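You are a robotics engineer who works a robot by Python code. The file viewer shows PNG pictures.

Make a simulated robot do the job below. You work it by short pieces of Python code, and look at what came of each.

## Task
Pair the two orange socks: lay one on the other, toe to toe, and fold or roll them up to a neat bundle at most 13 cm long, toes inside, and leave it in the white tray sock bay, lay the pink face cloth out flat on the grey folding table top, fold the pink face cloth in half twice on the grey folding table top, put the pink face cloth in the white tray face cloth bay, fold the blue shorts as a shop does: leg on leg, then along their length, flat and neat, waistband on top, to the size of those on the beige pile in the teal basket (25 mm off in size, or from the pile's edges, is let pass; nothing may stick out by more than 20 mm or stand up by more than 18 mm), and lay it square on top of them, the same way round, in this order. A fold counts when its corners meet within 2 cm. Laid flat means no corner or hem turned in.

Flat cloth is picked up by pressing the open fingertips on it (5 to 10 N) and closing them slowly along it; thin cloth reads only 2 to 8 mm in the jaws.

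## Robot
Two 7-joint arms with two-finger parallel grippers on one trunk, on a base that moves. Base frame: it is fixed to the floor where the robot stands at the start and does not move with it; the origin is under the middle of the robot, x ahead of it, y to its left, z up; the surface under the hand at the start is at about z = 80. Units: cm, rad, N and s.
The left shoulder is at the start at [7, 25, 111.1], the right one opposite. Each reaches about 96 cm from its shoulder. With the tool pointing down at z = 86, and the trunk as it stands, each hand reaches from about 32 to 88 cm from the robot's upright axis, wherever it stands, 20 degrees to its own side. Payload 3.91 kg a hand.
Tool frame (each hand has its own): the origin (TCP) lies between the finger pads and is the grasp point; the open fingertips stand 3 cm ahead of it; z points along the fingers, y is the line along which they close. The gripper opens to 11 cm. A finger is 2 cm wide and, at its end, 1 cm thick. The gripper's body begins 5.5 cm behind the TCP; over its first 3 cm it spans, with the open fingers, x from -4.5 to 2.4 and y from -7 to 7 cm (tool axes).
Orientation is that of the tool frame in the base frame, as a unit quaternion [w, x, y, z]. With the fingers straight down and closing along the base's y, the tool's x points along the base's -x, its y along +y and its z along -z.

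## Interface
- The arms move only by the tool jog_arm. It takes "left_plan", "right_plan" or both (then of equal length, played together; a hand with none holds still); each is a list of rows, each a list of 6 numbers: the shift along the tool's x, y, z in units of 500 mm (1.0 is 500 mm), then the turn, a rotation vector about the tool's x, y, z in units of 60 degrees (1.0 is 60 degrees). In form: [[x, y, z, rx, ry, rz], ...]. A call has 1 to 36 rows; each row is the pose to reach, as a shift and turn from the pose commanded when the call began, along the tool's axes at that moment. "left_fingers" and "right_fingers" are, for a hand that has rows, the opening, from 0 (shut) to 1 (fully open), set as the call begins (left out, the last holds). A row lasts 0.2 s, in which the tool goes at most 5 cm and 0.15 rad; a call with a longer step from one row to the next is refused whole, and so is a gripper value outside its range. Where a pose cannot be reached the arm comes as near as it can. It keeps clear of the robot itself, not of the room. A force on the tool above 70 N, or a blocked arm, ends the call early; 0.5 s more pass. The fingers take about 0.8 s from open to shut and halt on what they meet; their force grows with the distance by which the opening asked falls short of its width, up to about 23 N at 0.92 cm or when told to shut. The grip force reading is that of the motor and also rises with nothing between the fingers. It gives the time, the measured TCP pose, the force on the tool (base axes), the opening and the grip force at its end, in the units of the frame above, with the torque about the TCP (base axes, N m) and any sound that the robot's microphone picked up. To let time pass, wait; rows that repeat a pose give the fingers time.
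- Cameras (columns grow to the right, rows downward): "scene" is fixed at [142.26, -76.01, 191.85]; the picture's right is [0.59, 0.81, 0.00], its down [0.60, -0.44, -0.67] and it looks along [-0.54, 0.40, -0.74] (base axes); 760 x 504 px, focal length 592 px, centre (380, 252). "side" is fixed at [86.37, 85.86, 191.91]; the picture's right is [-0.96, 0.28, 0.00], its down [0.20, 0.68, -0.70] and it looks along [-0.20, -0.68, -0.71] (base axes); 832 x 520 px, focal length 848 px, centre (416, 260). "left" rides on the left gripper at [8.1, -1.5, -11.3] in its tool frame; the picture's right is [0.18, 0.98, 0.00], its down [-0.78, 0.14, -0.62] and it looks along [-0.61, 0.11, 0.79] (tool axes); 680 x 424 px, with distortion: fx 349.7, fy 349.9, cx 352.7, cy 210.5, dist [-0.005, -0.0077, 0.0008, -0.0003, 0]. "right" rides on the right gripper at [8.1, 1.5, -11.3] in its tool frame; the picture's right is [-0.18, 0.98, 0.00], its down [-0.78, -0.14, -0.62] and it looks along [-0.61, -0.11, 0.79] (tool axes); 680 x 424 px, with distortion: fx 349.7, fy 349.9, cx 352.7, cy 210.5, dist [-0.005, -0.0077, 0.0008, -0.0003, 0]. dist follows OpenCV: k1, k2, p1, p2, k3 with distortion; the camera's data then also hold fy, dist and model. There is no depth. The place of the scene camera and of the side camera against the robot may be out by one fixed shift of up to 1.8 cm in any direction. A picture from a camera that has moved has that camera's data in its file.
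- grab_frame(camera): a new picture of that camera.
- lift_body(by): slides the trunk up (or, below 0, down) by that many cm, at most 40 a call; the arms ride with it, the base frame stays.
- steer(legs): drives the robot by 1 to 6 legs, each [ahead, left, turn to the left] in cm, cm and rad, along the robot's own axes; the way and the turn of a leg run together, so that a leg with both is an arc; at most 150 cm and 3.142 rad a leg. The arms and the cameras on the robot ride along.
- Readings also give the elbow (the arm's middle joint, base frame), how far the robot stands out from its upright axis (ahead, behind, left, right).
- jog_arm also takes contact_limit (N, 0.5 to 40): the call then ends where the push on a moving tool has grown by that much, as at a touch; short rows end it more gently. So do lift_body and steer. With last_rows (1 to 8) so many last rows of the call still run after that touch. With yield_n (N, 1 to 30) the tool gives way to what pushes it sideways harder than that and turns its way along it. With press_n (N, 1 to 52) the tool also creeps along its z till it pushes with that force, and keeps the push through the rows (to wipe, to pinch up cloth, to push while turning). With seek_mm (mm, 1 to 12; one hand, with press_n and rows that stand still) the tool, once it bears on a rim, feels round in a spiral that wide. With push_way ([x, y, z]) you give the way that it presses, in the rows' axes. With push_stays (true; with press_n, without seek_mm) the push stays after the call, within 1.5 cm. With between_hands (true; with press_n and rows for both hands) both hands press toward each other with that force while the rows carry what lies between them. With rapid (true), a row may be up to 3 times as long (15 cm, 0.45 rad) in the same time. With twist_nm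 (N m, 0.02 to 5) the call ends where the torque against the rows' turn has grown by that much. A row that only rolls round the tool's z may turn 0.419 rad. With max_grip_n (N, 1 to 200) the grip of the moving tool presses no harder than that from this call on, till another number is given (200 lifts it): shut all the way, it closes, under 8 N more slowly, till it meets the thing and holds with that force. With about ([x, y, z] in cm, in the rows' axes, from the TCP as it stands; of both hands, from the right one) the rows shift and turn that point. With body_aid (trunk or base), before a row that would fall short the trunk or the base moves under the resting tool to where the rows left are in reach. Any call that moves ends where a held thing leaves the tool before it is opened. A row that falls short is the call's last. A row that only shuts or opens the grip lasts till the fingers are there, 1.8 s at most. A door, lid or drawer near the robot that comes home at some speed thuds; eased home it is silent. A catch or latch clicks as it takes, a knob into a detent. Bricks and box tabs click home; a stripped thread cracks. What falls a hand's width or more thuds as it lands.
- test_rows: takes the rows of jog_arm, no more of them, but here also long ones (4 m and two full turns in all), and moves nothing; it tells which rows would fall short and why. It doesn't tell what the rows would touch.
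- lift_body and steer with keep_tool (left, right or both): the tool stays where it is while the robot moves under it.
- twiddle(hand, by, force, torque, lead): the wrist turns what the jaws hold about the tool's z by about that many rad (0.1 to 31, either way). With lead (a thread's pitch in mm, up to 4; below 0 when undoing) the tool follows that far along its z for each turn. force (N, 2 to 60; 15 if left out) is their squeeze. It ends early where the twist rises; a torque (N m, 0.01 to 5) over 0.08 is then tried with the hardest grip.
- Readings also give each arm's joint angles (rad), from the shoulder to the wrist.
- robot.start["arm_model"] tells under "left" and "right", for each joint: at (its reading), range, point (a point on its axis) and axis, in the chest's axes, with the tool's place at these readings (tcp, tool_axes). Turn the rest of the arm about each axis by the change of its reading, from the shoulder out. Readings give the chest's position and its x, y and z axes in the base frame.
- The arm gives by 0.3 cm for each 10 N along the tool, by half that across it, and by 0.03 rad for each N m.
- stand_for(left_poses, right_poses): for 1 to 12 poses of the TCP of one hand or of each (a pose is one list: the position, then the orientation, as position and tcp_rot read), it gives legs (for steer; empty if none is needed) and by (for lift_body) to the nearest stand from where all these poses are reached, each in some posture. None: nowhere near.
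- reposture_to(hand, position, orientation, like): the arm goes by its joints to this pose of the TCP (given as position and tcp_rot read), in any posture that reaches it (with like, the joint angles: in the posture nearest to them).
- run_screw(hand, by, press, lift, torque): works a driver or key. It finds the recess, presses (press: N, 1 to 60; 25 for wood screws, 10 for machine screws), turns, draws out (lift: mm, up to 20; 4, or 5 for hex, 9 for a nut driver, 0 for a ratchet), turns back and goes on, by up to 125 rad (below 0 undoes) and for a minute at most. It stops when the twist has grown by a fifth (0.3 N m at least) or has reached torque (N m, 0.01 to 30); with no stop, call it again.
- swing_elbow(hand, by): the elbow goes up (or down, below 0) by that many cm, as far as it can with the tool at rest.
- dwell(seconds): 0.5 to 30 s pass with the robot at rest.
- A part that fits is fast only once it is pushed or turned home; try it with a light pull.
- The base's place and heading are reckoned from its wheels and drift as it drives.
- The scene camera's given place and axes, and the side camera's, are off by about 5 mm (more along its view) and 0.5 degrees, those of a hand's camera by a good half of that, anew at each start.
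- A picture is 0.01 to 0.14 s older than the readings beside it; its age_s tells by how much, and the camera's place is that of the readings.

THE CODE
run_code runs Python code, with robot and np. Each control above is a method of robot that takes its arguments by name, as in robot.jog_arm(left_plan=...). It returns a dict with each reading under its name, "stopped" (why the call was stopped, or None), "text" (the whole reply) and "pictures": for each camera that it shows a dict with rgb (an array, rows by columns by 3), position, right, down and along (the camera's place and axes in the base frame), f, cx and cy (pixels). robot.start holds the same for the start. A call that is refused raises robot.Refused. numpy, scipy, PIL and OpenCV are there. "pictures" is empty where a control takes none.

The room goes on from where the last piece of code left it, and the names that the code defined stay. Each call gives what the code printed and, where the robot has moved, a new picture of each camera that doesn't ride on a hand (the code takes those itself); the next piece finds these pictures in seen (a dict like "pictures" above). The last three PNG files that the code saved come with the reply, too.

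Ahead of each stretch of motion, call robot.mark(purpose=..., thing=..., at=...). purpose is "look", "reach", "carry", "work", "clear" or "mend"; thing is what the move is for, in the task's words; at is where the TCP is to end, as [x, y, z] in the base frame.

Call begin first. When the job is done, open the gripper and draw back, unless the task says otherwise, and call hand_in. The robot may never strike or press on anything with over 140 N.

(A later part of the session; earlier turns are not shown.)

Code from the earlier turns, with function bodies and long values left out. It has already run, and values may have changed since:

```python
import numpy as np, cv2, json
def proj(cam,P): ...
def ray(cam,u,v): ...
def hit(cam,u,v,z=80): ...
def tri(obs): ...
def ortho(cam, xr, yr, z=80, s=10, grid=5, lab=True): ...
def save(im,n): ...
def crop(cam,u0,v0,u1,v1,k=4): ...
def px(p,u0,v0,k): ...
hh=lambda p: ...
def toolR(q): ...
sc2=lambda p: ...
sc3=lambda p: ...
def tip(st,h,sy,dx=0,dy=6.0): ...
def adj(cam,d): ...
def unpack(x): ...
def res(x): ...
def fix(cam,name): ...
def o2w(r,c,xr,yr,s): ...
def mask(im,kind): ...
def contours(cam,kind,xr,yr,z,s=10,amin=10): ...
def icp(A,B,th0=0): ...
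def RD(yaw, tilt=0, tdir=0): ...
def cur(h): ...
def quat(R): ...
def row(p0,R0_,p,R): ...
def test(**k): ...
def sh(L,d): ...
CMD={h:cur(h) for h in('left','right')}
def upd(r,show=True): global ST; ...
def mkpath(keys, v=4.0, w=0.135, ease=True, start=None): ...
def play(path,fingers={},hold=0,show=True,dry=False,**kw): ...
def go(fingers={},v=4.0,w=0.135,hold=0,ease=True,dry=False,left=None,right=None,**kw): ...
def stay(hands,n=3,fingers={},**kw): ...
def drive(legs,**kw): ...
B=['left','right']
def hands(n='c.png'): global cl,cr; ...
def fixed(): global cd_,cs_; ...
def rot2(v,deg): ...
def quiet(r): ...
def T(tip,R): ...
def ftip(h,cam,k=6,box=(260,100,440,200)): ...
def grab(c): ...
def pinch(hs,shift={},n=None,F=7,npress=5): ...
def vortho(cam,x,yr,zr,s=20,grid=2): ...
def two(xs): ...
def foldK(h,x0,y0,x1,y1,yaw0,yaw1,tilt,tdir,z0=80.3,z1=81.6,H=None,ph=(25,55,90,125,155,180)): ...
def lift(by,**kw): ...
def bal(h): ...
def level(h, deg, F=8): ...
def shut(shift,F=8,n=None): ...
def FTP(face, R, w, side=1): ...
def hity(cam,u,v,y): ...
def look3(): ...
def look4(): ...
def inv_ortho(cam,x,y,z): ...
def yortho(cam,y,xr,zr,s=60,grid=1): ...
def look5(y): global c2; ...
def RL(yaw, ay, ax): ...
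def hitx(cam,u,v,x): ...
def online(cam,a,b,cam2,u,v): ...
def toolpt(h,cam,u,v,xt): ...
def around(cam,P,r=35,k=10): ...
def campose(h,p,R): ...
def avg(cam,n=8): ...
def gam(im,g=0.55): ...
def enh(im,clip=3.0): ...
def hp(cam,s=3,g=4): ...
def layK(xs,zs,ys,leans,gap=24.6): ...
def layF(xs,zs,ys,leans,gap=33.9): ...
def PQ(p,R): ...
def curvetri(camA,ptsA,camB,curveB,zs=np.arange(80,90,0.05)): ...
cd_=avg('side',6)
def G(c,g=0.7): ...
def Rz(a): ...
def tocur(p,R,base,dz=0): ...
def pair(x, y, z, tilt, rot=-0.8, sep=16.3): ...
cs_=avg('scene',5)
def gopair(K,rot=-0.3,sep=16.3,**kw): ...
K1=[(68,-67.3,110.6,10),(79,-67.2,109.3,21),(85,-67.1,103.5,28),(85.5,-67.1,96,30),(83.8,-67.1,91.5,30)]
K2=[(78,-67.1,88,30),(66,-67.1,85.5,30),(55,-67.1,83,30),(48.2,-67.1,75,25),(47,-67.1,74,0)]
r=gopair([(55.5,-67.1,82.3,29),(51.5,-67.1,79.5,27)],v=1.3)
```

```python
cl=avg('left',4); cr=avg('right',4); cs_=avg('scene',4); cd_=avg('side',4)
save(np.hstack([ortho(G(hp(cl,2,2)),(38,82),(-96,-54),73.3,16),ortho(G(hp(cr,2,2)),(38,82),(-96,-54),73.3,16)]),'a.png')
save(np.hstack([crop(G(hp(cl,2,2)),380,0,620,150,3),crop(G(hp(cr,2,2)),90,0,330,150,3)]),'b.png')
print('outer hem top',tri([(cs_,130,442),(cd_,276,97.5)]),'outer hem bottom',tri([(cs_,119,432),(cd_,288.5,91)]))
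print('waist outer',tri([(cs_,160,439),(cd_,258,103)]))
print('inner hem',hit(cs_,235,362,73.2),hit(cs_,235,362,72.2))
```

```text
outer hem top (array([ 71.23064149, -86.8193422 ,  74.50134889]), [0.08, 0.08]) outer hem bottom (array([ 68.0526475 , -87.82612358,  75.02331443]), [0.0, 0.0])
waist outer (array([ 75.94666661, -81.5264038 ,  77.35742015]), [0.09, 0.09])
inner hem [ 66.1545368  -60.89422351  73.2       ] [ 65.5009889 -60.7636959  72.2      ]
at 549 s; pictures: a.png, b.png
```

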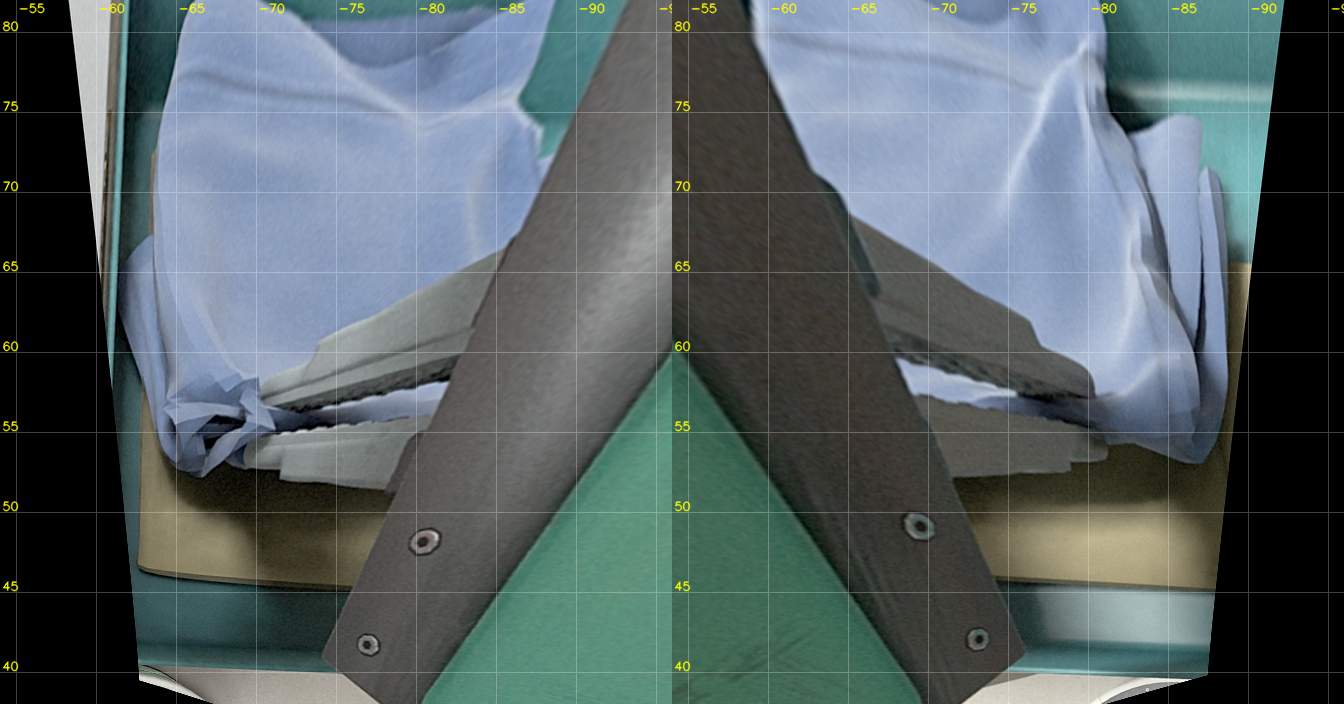

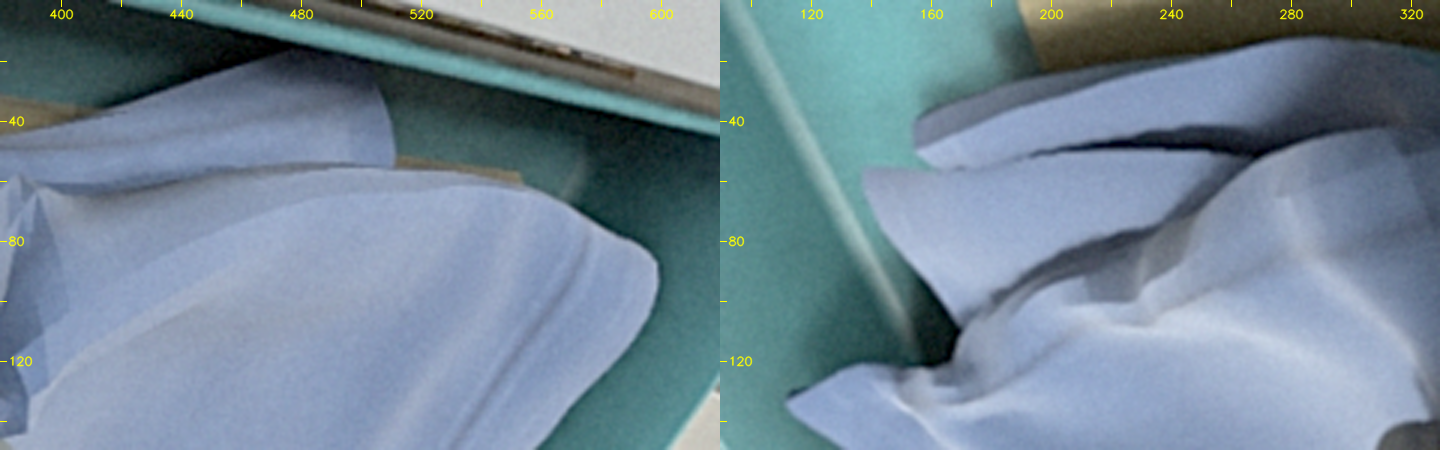

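```python
robot.mark(purpose='carry',thing='blue shorts: set the cross fold on the near edge of the pile',at=[47.6,-67.4,78.2])
P=[pair(49.7,-67.3,77.6,24,rot=-3.3),pair(48.7,-67.4,75.5,21,rot=-5.3)]
r=go(left=[p[0] for p in P],right=[p[1] for p in P],v=0.8)
hands(); fixed()
save(crop(G(hp(cs_,2,2.5),.8),40,284,300,504,4),'a.png')
save(crop(G(hp(cd_,2,2.5),.8),220,30,430,160,6),'b.png')
```

```text
t=551.2 stopped=None
 left p=[47.61, -67.29, 78.44] F=[0.4, -0.4, 3.6] w=0.8 g=18.4
 right p=[46.18, -83.46, 78.6] F=[2.0, 0.8, 0.6] w=0.88 g=20.3
  note: ["left joints allow a turn about the tool's z of: [3.84, -4.189]", "right joints allow a turn about the tool's z of: [0.524, -6.283]"]
at 551 s; pictures: scene, side, c.png, a.png, b.png
```

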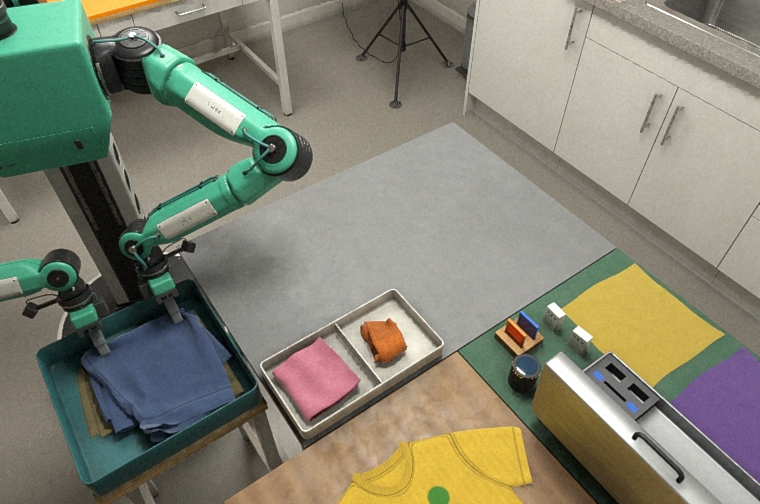

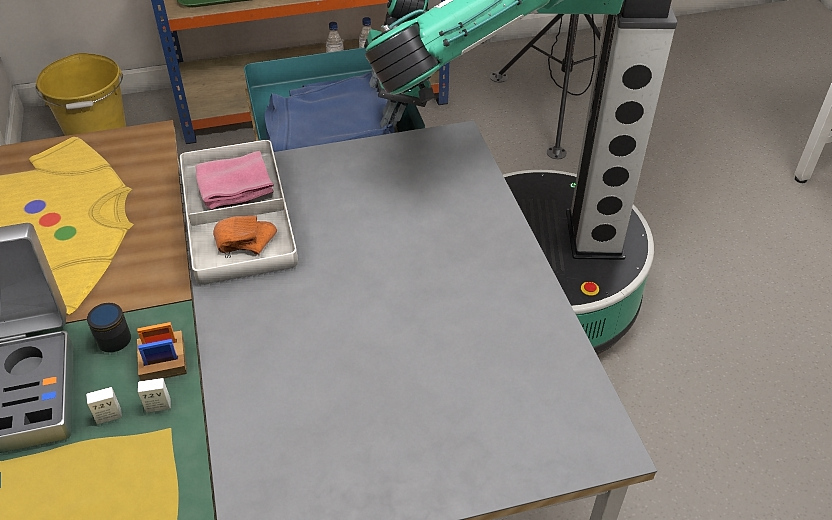

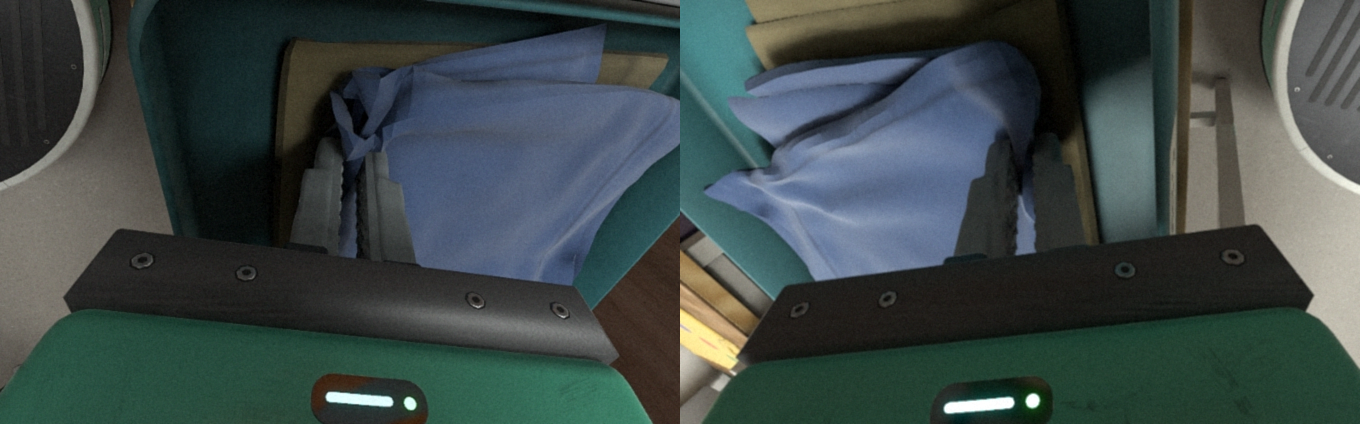

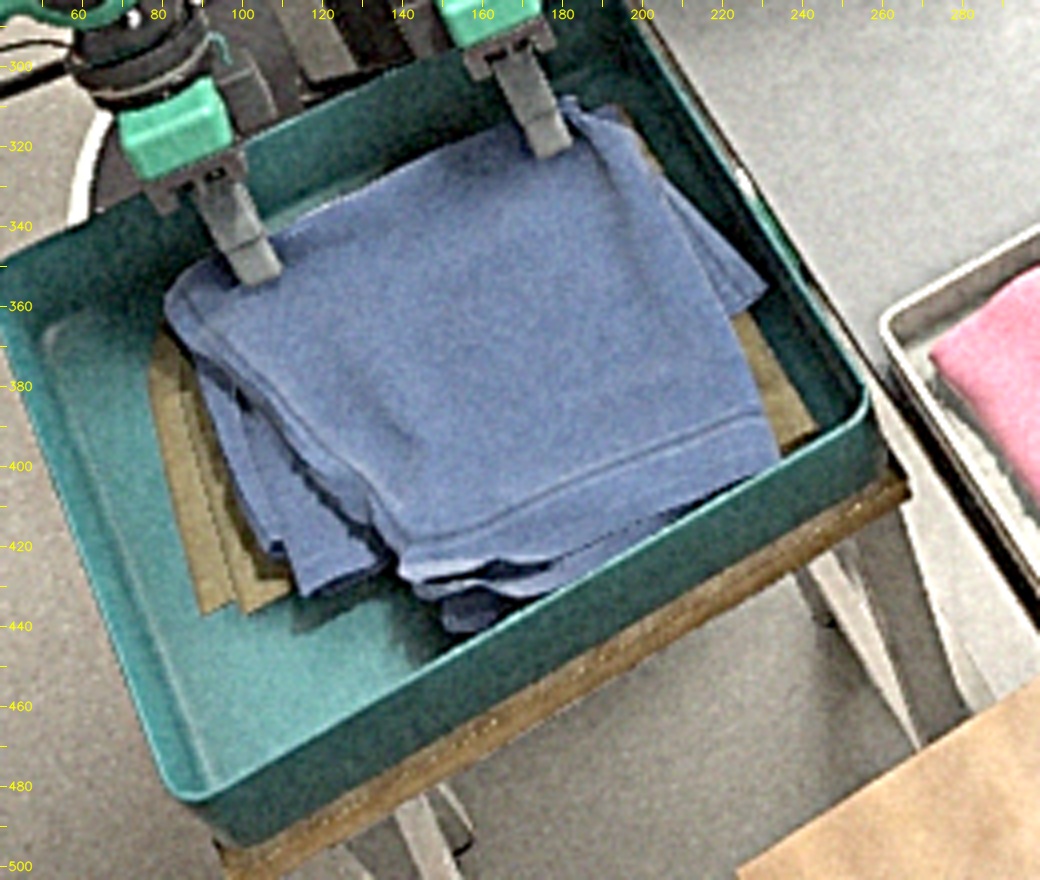

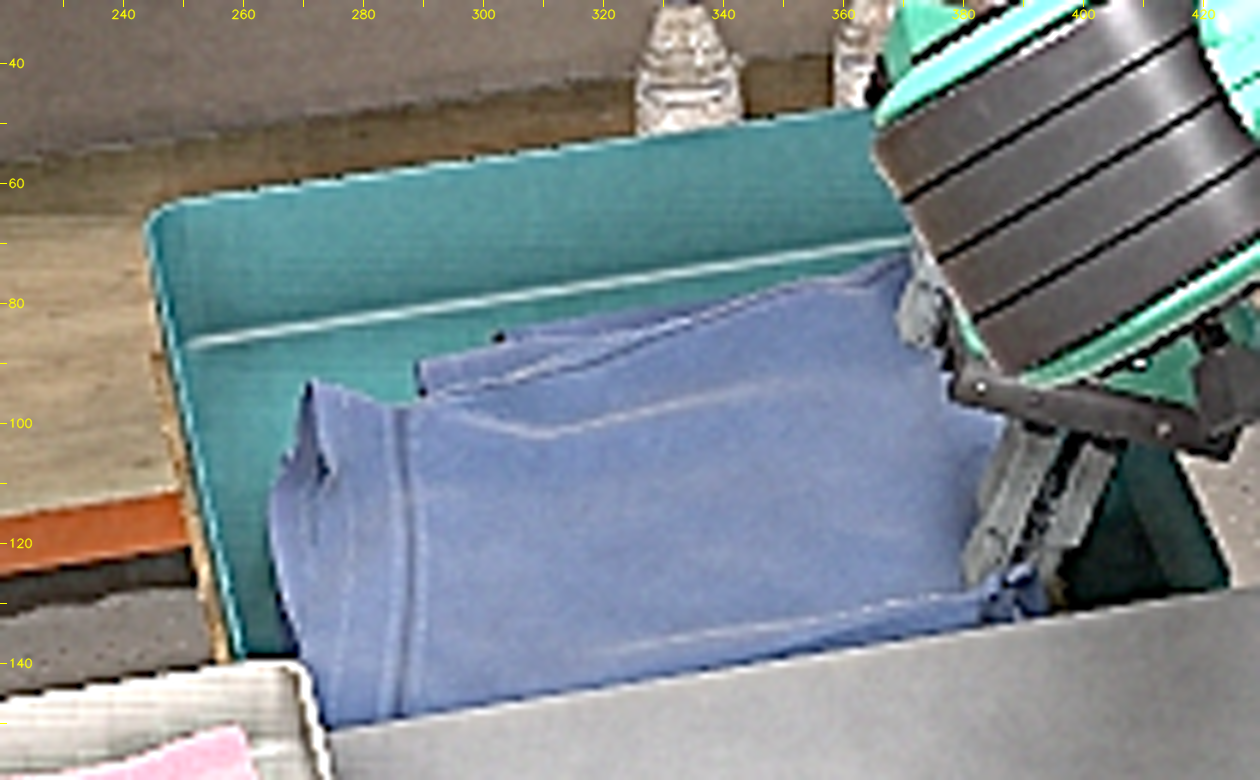

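```python
cl0,cr0=cl,cr
cl=avg('left',4); cr=avg('right',4); cs_=avg('scene',4); cd_=avg('side',4)
save(np.vstack([crop(G(hp(cl,2,2)),260,0,680,170,3),crop(G(hp(cr,2,2)),10,0,430,230,3)]),'a.png')
save(crop(G(hp(cs_,2,2.5),.8),70,360,190,455,9),'b.png')
save(crop(G(hp(cl0,2,2)),180,0,600,170,3),'c.png')
```

```text
at 551 s; pictures: a.png, b.png, c.png
```

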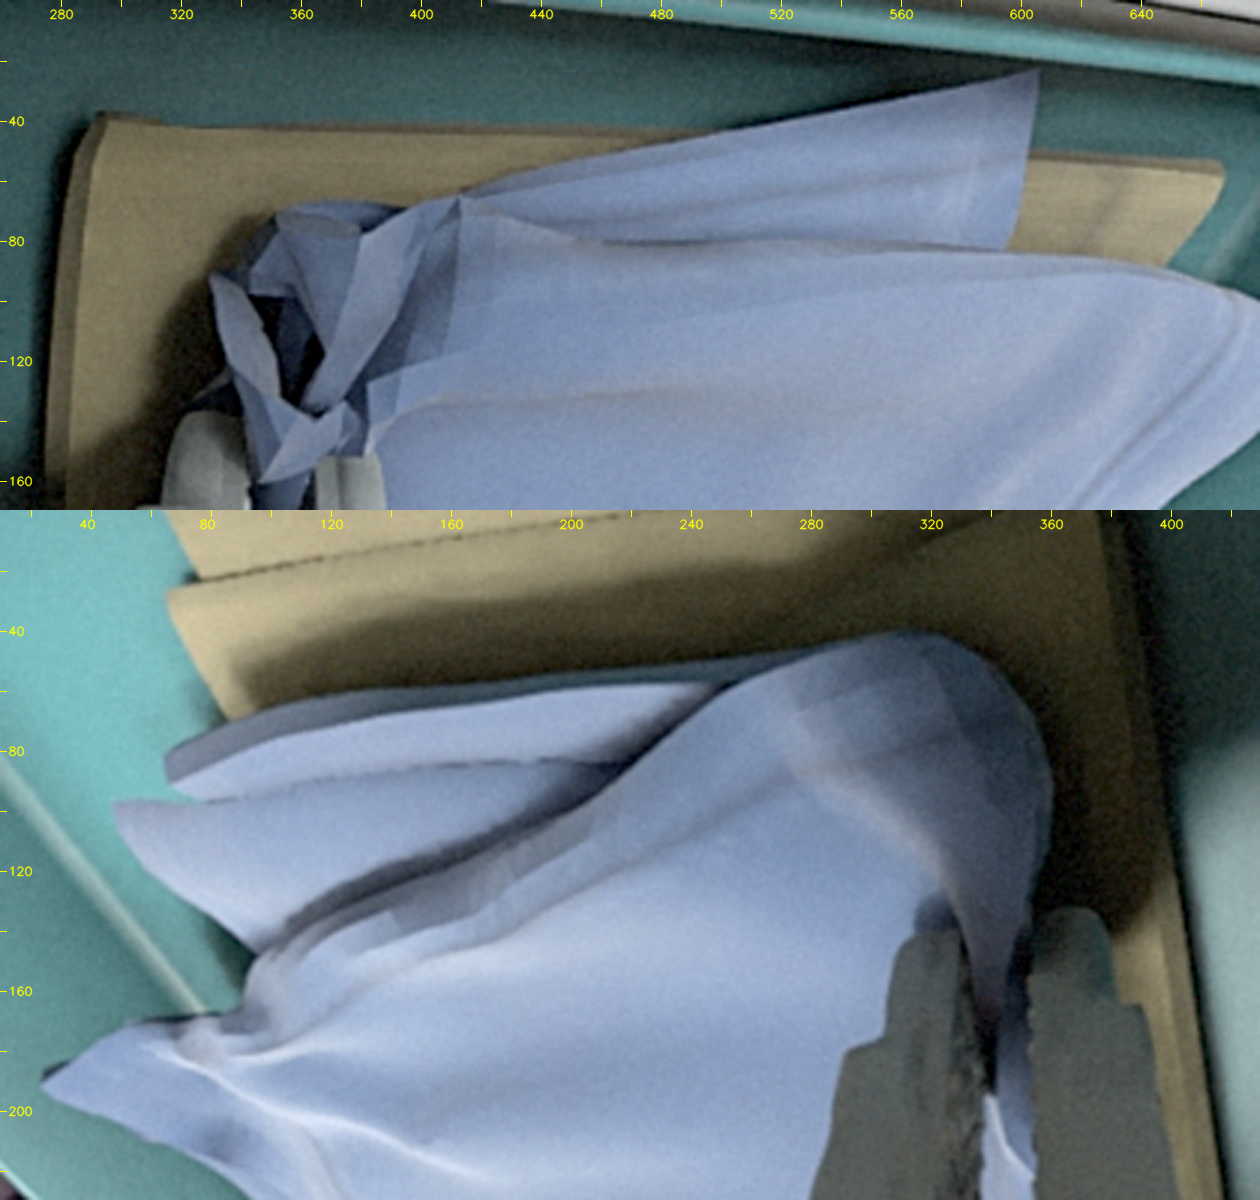

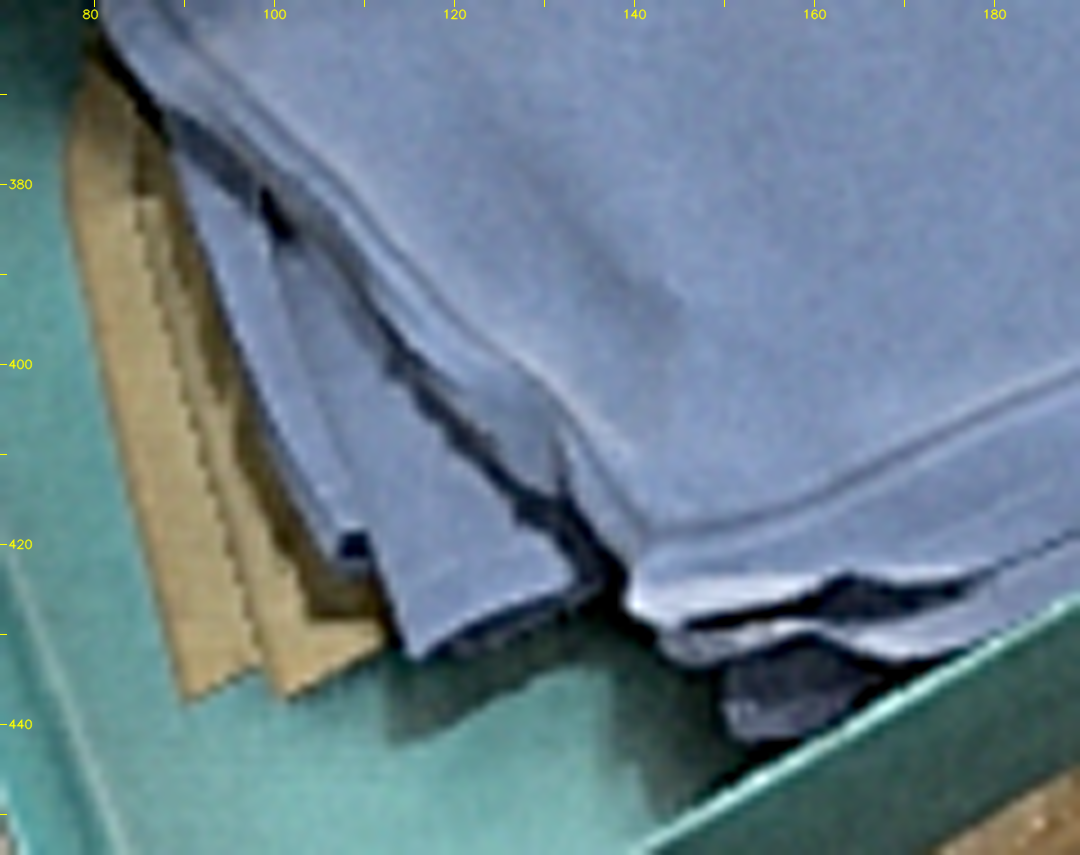

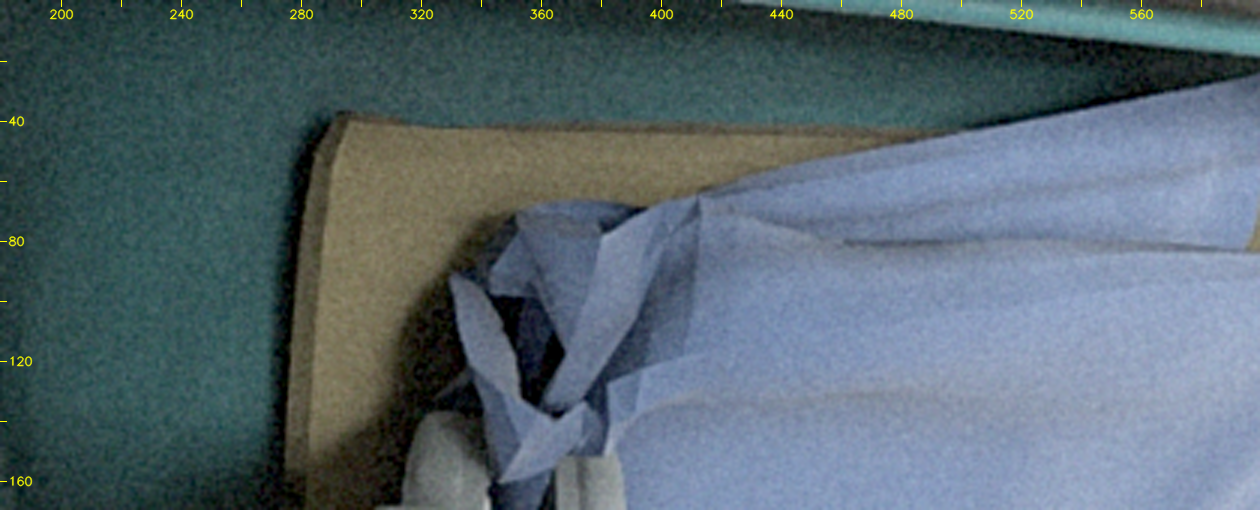

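```python
c549=campose('left',np.array([50.15,-67.08,82.17]),RD(-90.3,27,-0.3)); c534=campose('left',np.array([56.62,-67.42,113.36]),RD(-88.96))
print('pile fold-left',tri([(cl,296,41),(c549,212,15)]),tri([(cl,296,41),(cs_,193.5,309)]))
print('pile waist-left',tri([(cl,667,57),(c534,479,14)]),tri([(cl,667,57),(cs_,243,391)]))
print('pile hem corner',tri([(cr,66,27),(cs_,101,437)]))
print('inner hem',tri([(cl,606,23),(cs_,231,355.5)]))
print('outer hem top',tri([(cs_,115.3,432.5),(cd_,289,90)]),tri([(cs_,115.3,432.5),(cr,48,98)]))
print('outer hem bottom',tri([(cs_,107,421),(cd_,302,85)]),tri([(cs_,107,421),(cr,65,88)]))
print('waist outer top',tri([(cs_,142,429),(cd_,271,93.5)]),tri([(cs_,142,429),(cr,24,191)]))
print('waist outer low',[np.round(hit(cs_,151,441.5,z),1) for z in (73,74,75)])
print('waist centre',[np.round(hit(cs_,235,398,z),1) for z in (73,74,75)])
print('fold right end',[np.round(hit(cs_,81,360,z),1) for z in (74,75,76)], [np.round(hit(cr,315,40,z),1) for z in (74,75,76)])
```

```text
pile fold-left (array([ 46.71246557, -62.61383644,  73.52734206]), [0.03, 0.03]) (array([ 46.82077848, -62.42545601,  73.34611038]), [0.27, 0.27])
pile waist-left (array([ 72.90170856, -63.73308412,  73.09423266]), [0.08, 0.08]) (array([ 73.45141313, -63.35363496,  72.8612666 ]), [0.55, 0.55])
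pile hem corner (array([ 65.50391395, -91.85061235,  72.89374002]), [0.41, 0.41])
inner hem (array([ 64.32074279, -61.30642958,  73.65221121]), [0.41, 0.41])
outer hem top (array([ 67.76328085, -88.45007532,  74.93529957]), [0.1, 0.1]) (array([ 67.9487684 , -88.71864542,  75.36300202]), [0.28, 0.28])
outer hem bottom (array([ 64.52049936, -88.9150699 ,  75.403887  ]), [0.03, 0.03]) (array([ 64.70442108, -89.11665194,  75.7061849 ]), [0.23, 0.23])
waist outer top (array([ 72.43098079, -83.51546982,  78.12225254]), [0.23, 0.23]) (array([ 72.63804132, -83.74510134,  78.7843252 ]), [0.21, 0.21])
waist outer low [array([ 72.7, -83.5,  73. ]), array([ 73.3, -83.4,  74. ]), array([ 73.9, -83.3,  75. ])]
waist centre [array([ 74.1, -65. ,  73. ]), array([ 74.7, -65.1,  74. ]), array([ 75.3, -65.2,  75. ])]
fold right end [array([ 45.6, -88.7,  74. ]), array([ 46.4, -88.6,  75. ]), array([ 47.2, -88.5,  76. ])] [array([ 48.1, -88.4,  74. ]), array([ 47.6, -88.6,  75. ]), array([ 47. , -88.8,  76. ])]
at 551 s; pictures: none, as the robot has not moved
```

```python
robot.mark(purpose='clear',thing='blue shorts: let go of the cross fold',at=[47.6,-67.4,83.5])
P=[pair(48.8,-67.4,75.9,20,rot=-5.3)]*2
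r=play({'left':[P[0][0]]*3,'right':[P[0][1]]*3},fingers={'left':2.6,'right':2.6})
P=[pair(48.6,-67.4,78.5,14,rot=-5),pair(48.3,-67.4,81,4,rot=-4)]
r=go(left=[p[0] for p in P],right=[p[1] for p in P],v=1.2)
hands(); cs_=avg('scene',4); cd_=avg('side',4)
save(crop(G(hp(cs_,2,2.5),.8),50,284,280,474,5),'a.png')
save(crop(G(hp(cd_,2,2.5),.8),220,30,430,160,6),'b.png')
```

```text
t=552.0 stopped=None
 left p=[47.79, -67.33, 78.73] F=[0.2, 0.1, 0.6] w=2.6 g=0.0
 right p=[46.26, -83.47, 78.96] F=[-0.2, -0.1, -0.4] w=2.58 g=0.2
  note: ["left joints allow a turn about the tool's z of: [3.84, -4.189]", "right joints allow a turn about the tool's z of: [0.524, -6.283]"]
t=553.8 stopped=None
 left p=[48.07, -67.38, 84.05] F=[0.4, -0.2, 0.4] w=2.6 g=0.0
 right p=[46.97, -83.64, 84.28] F=[-0.3, 0.7, 0.0] w=2.58 g=0.0
  note: ["left joints allow a turn about the tool's z of: [3.316, -2.967]", "right joints allow a turn about the tool's z of: [0.524, -5.934]"]
at 554 s; pictures: scene, side, c.png, a.png, b.png
```

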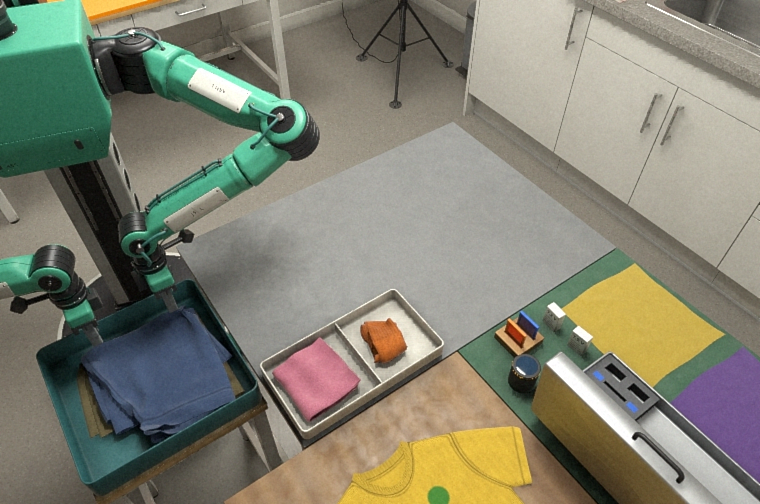

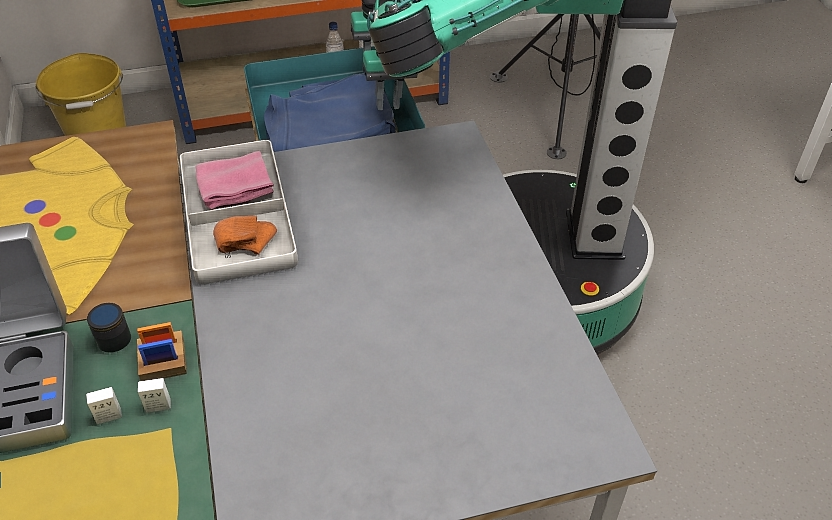

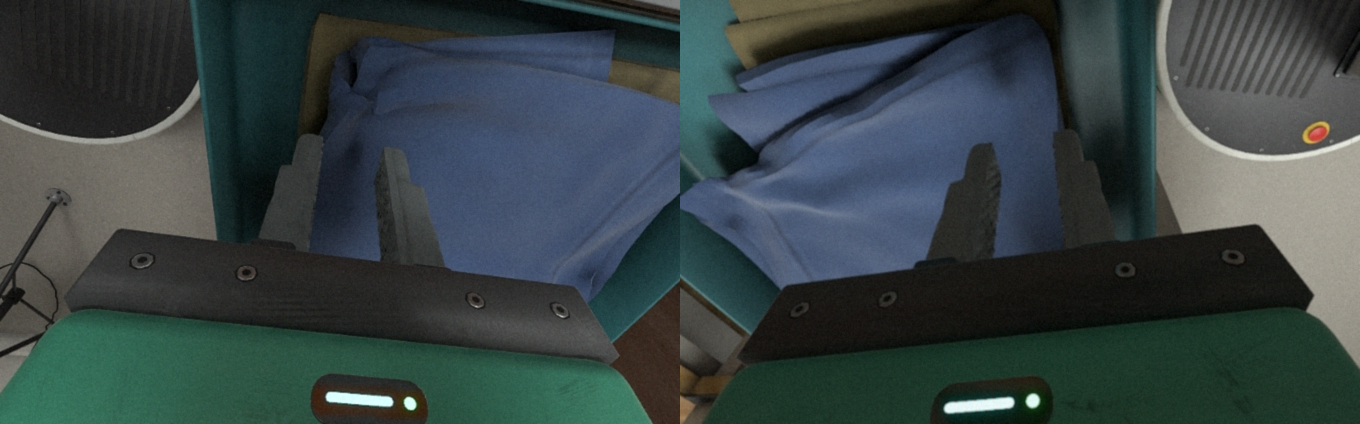

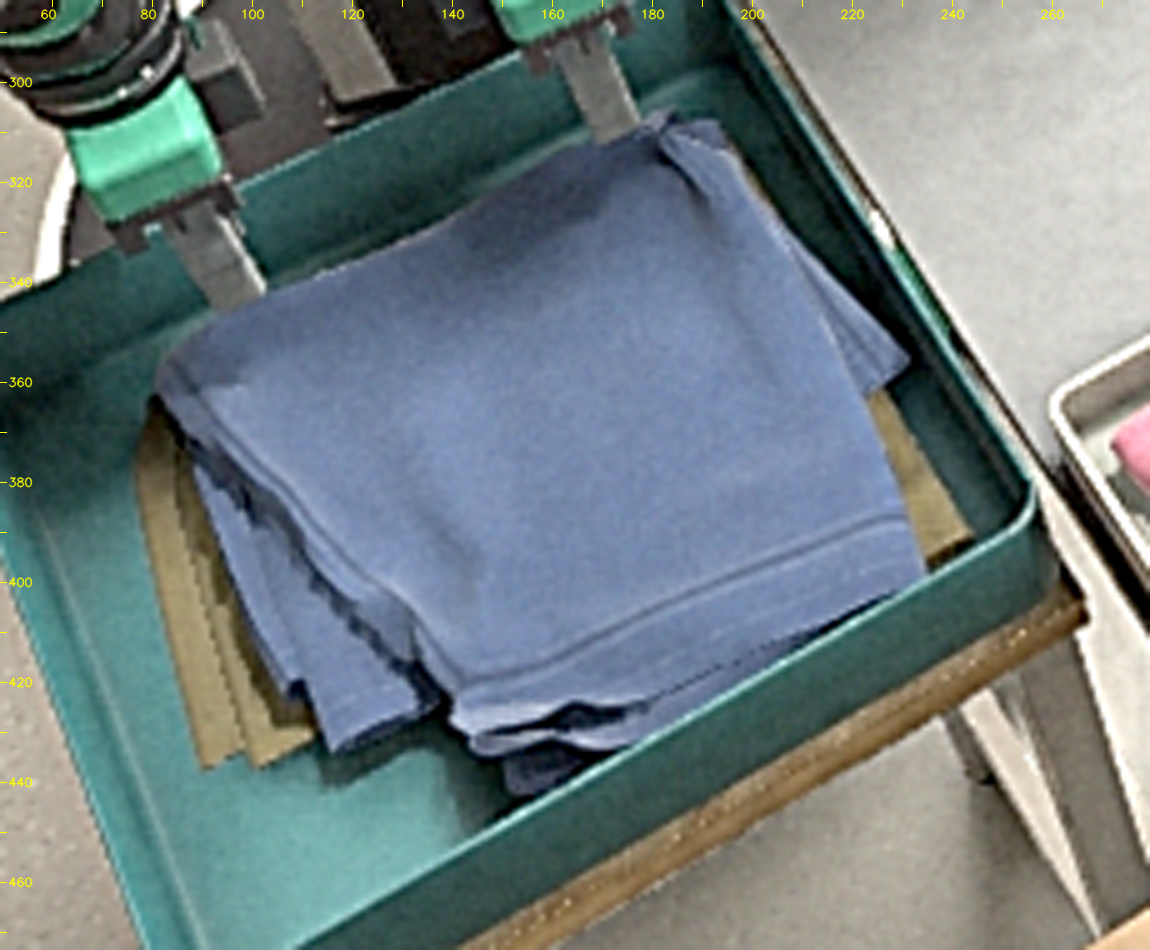

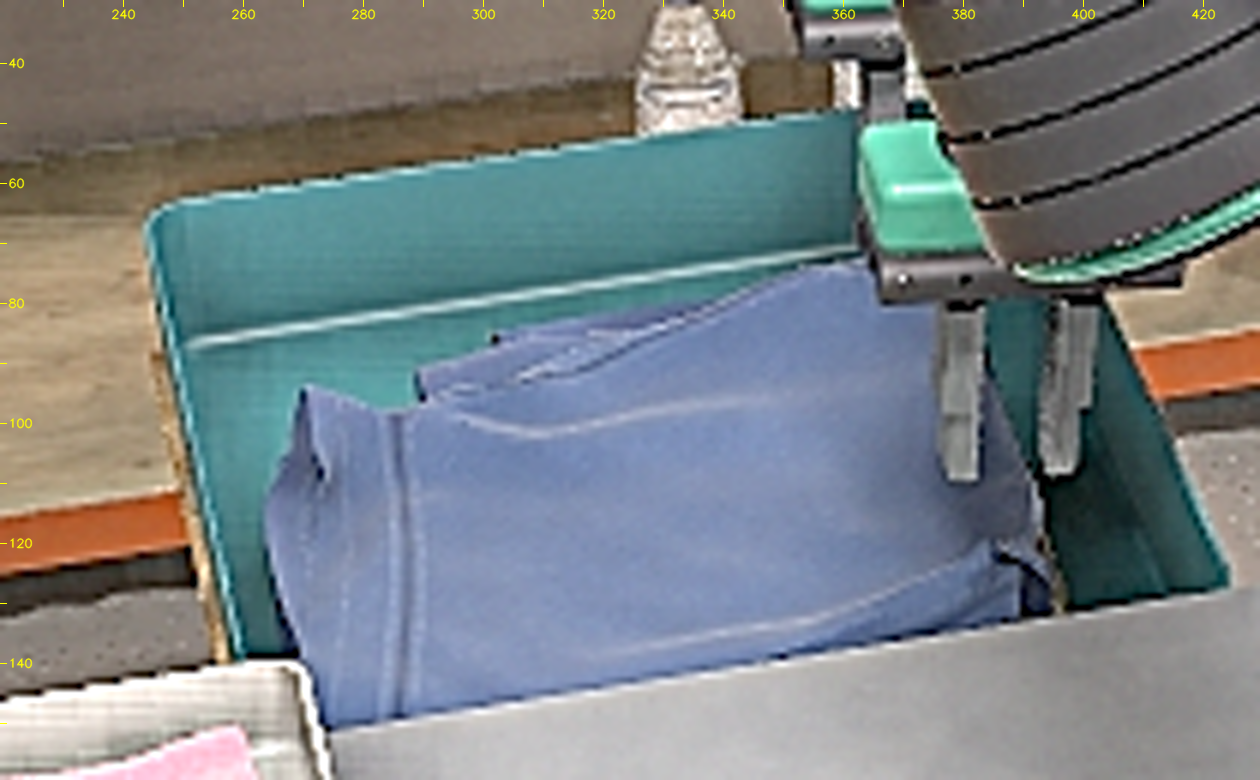

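```python
cl1,cr1=avg('left',4),avg('right',4)
robot.mark(purpose='mend',thing='blue shorts: square the waist half and the legs with the pile',at=[70.3,-68.2,76.7])
RLq=RD(-92); RRq=RD(-270)
r=go(left=[((60,-67.8,84.3),RLq),((68.5,-68.2,83),RLq),((70.2,-68.2,81.5),RLq)],right=[((55,-86,84.5),RRq),((61,-87.8,83.3),RRq),((62.2,-88.0,81.8),RRq)],fingers={'left':1.8,'right':1.8},v=3)
hands(); cl=avg('left',4); cr=avg('right',4)
save(np.hstack([ortho(G(hp(cl,2,2)),(50,82),(-84,-56),74,22),ortho(G(hp(cr,2,2)),(44,76),(-98,-70),74.5,22)]),'a.png')
save(np.vstack([crop(G(hp(cl1,2,2)),260,0,680,170,3),crop(G(hp(cr1,2,2)),10,0,430,230,3)]),'b.png')
```

```text
t=556.2 stopped=None
 left p=[70.18, -68.16, 81.45] F=[0.6, -0.1, 0.2] w=1.8 g=0.1
 right p=[62.25, -87.93, 81.82] F=[-0.2, 0.3, 0.2] w=1.77 g=0.0
  note: ["left joints allow a turn about the tool's z of: [2.443, -3.316]", "right joints allow a turn about the tool's z of: [0.698, -5.236]"]
at 556 s; pictures: scene, side, c.png, a.png, b.png
```

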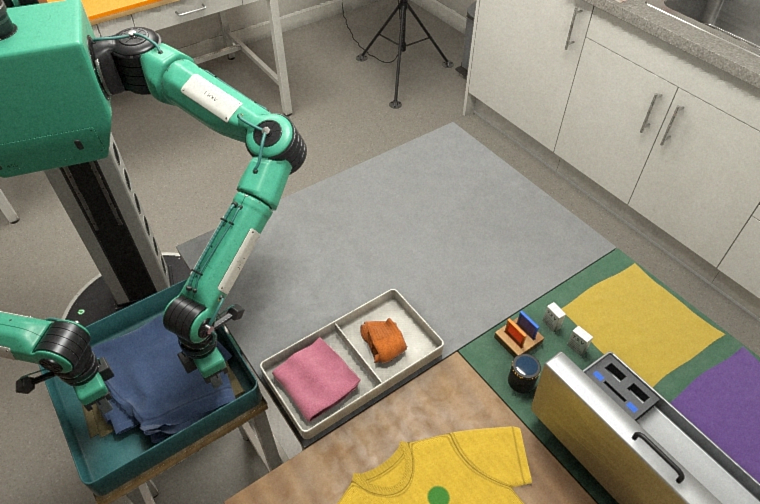

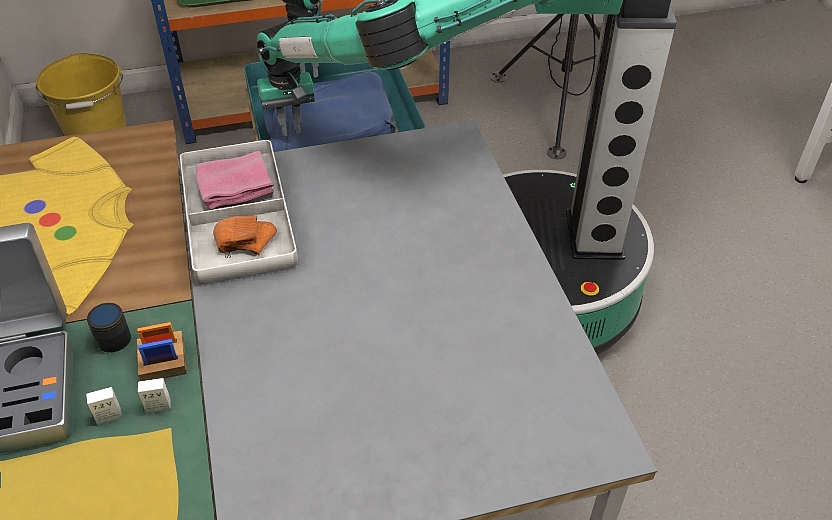

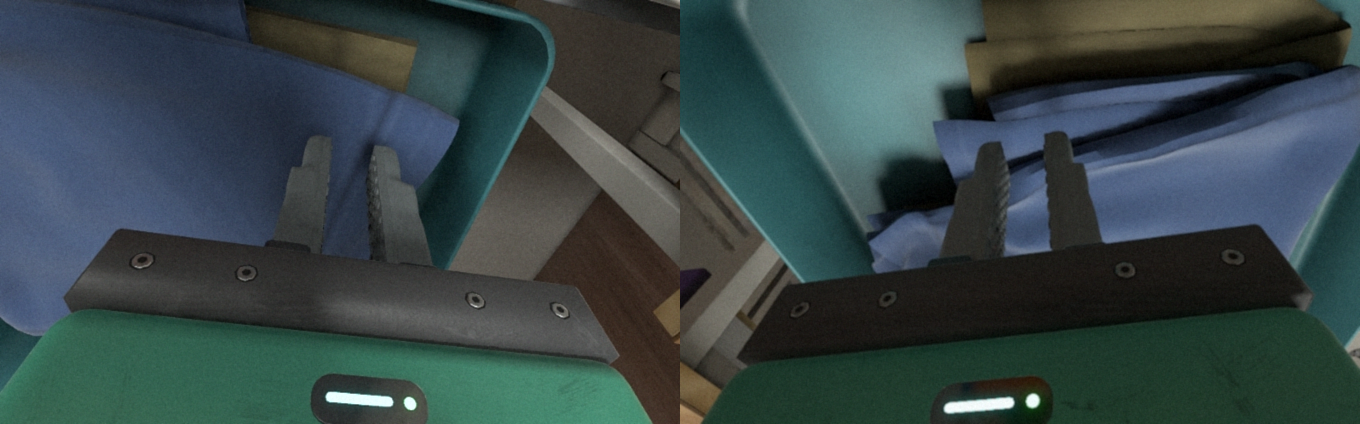

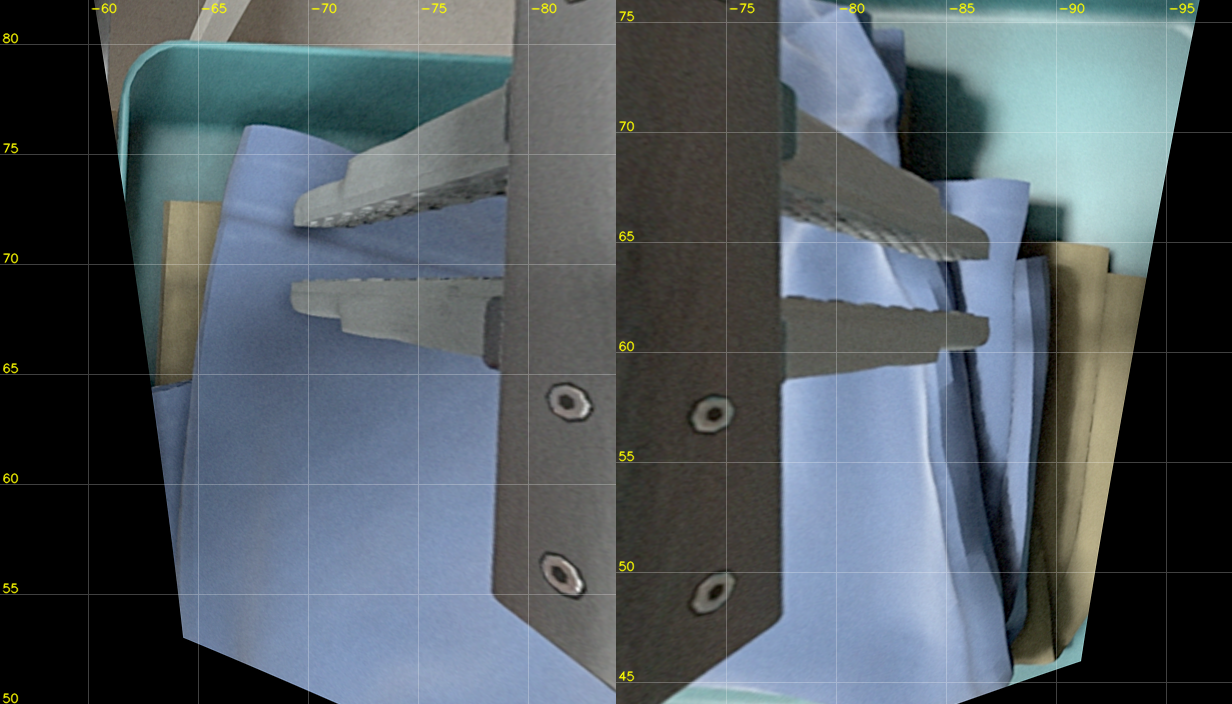

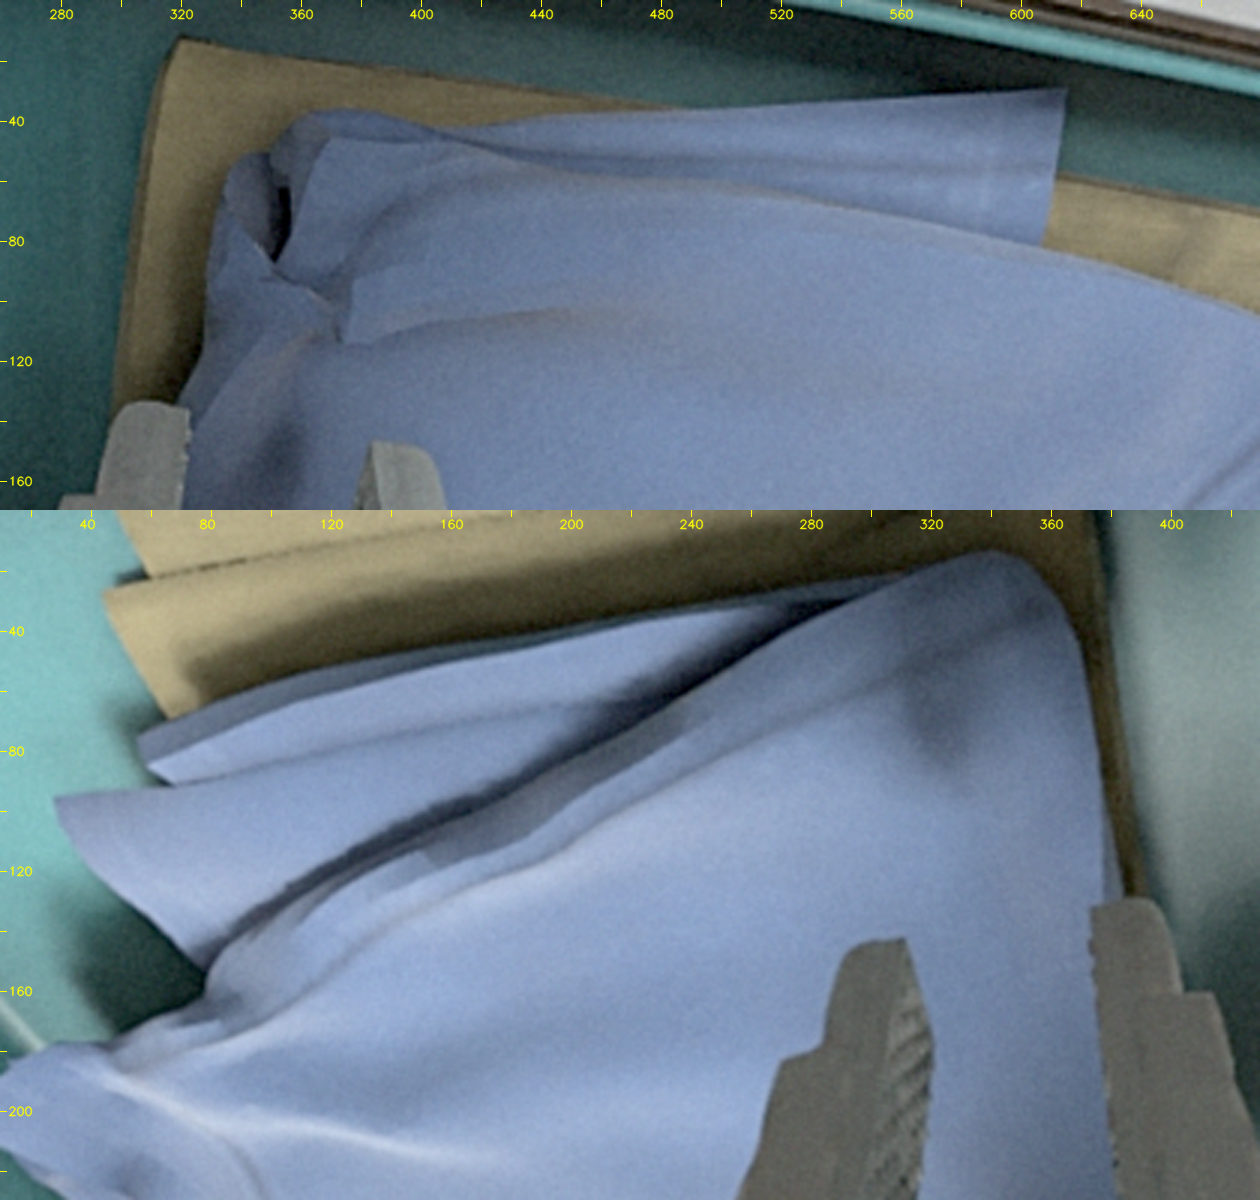

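```python
r=go(left=[((70.3,-68.3,79),RLq),((70.3,-68.3,77.1),RLq)],right=[((62.2,-87.0,79.2),RRq),((62.2,-87.6,77.3),RRq)],v=1.0)
r=stay(B,4,press_n=3,push_stays=True)
def stroke(d,n,F):
    path={h:[(CMD[h][0]+np.array(v,float)*min(1,(i+1)/n),CMD[h][1]) for i in range(n+1)] for h,v in d.items()}
    return play(path,press_n=F,push_stays=True)
r=stroke({'left':(-1.2,1.5,0),'right':(-0.5,-1.0,0)},5,3)
hands(); fixed()
cl=avg('left',3); cr=avg('right',3)
save(np.hstack([ortho(G(hp(cl,2,2)),(50,82),(-84,-56),74,22),ortho(G(hp(cr,2,2)),(44,76),(-98,-70),74.5,22)]),'a.png')
save(crop(G(hp(cs_,2,2.5),.8),50,284,280,474,5),'b.png')
```

```text
t=557.9 stopped=None
 left p=[70.3, -68.31, 77.47] F=[0.2, 0.5, 7.0] w=1.8 g=0.1
 right p=[62.24, -87.34, 77.66] F=[-2.0, 3.9, 8.7] w=1.8 g=0.3
  note: ["left joints allow a turn about the tool's z of: [2.443, -3.491]", "right joints allow a turn about the tool's z of: [1.047, -5.236]"]
t=559.2 stopped=None
 left p=[70.27, -68.29, 77.57] F=[0.6, -0.6, 2.9] w=1.8 g=0.1
 right p=[62.27, -87.41, 77.77] F=[-1.2, 2.2, 3.0] w=1.8 g=0.0
  note: ["left joints allow a turn about the tool's z of: [2.443, -3.491]", "right joints allow a turn about the tool's z of: [1.047, -5.236]"]
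t=560.9 stopped=None
 left p=[69.14, -66.79, 77.53] F=[1.0, -1.3, 2.1] w=1.8 g=0.0
 right p=[61.78, -88.43, 77.73] F=[0.8, 2.1, 2.3] w=1.77 g=0.1
  note: ["left joints allow a turn about the tool's z of: [2.443, -3.491]", "right joints allow a turn about the tool's z of: [1.047, -5.236]"]
at 561 s; pictures: scene, side, c.png, a.png, b.png
```

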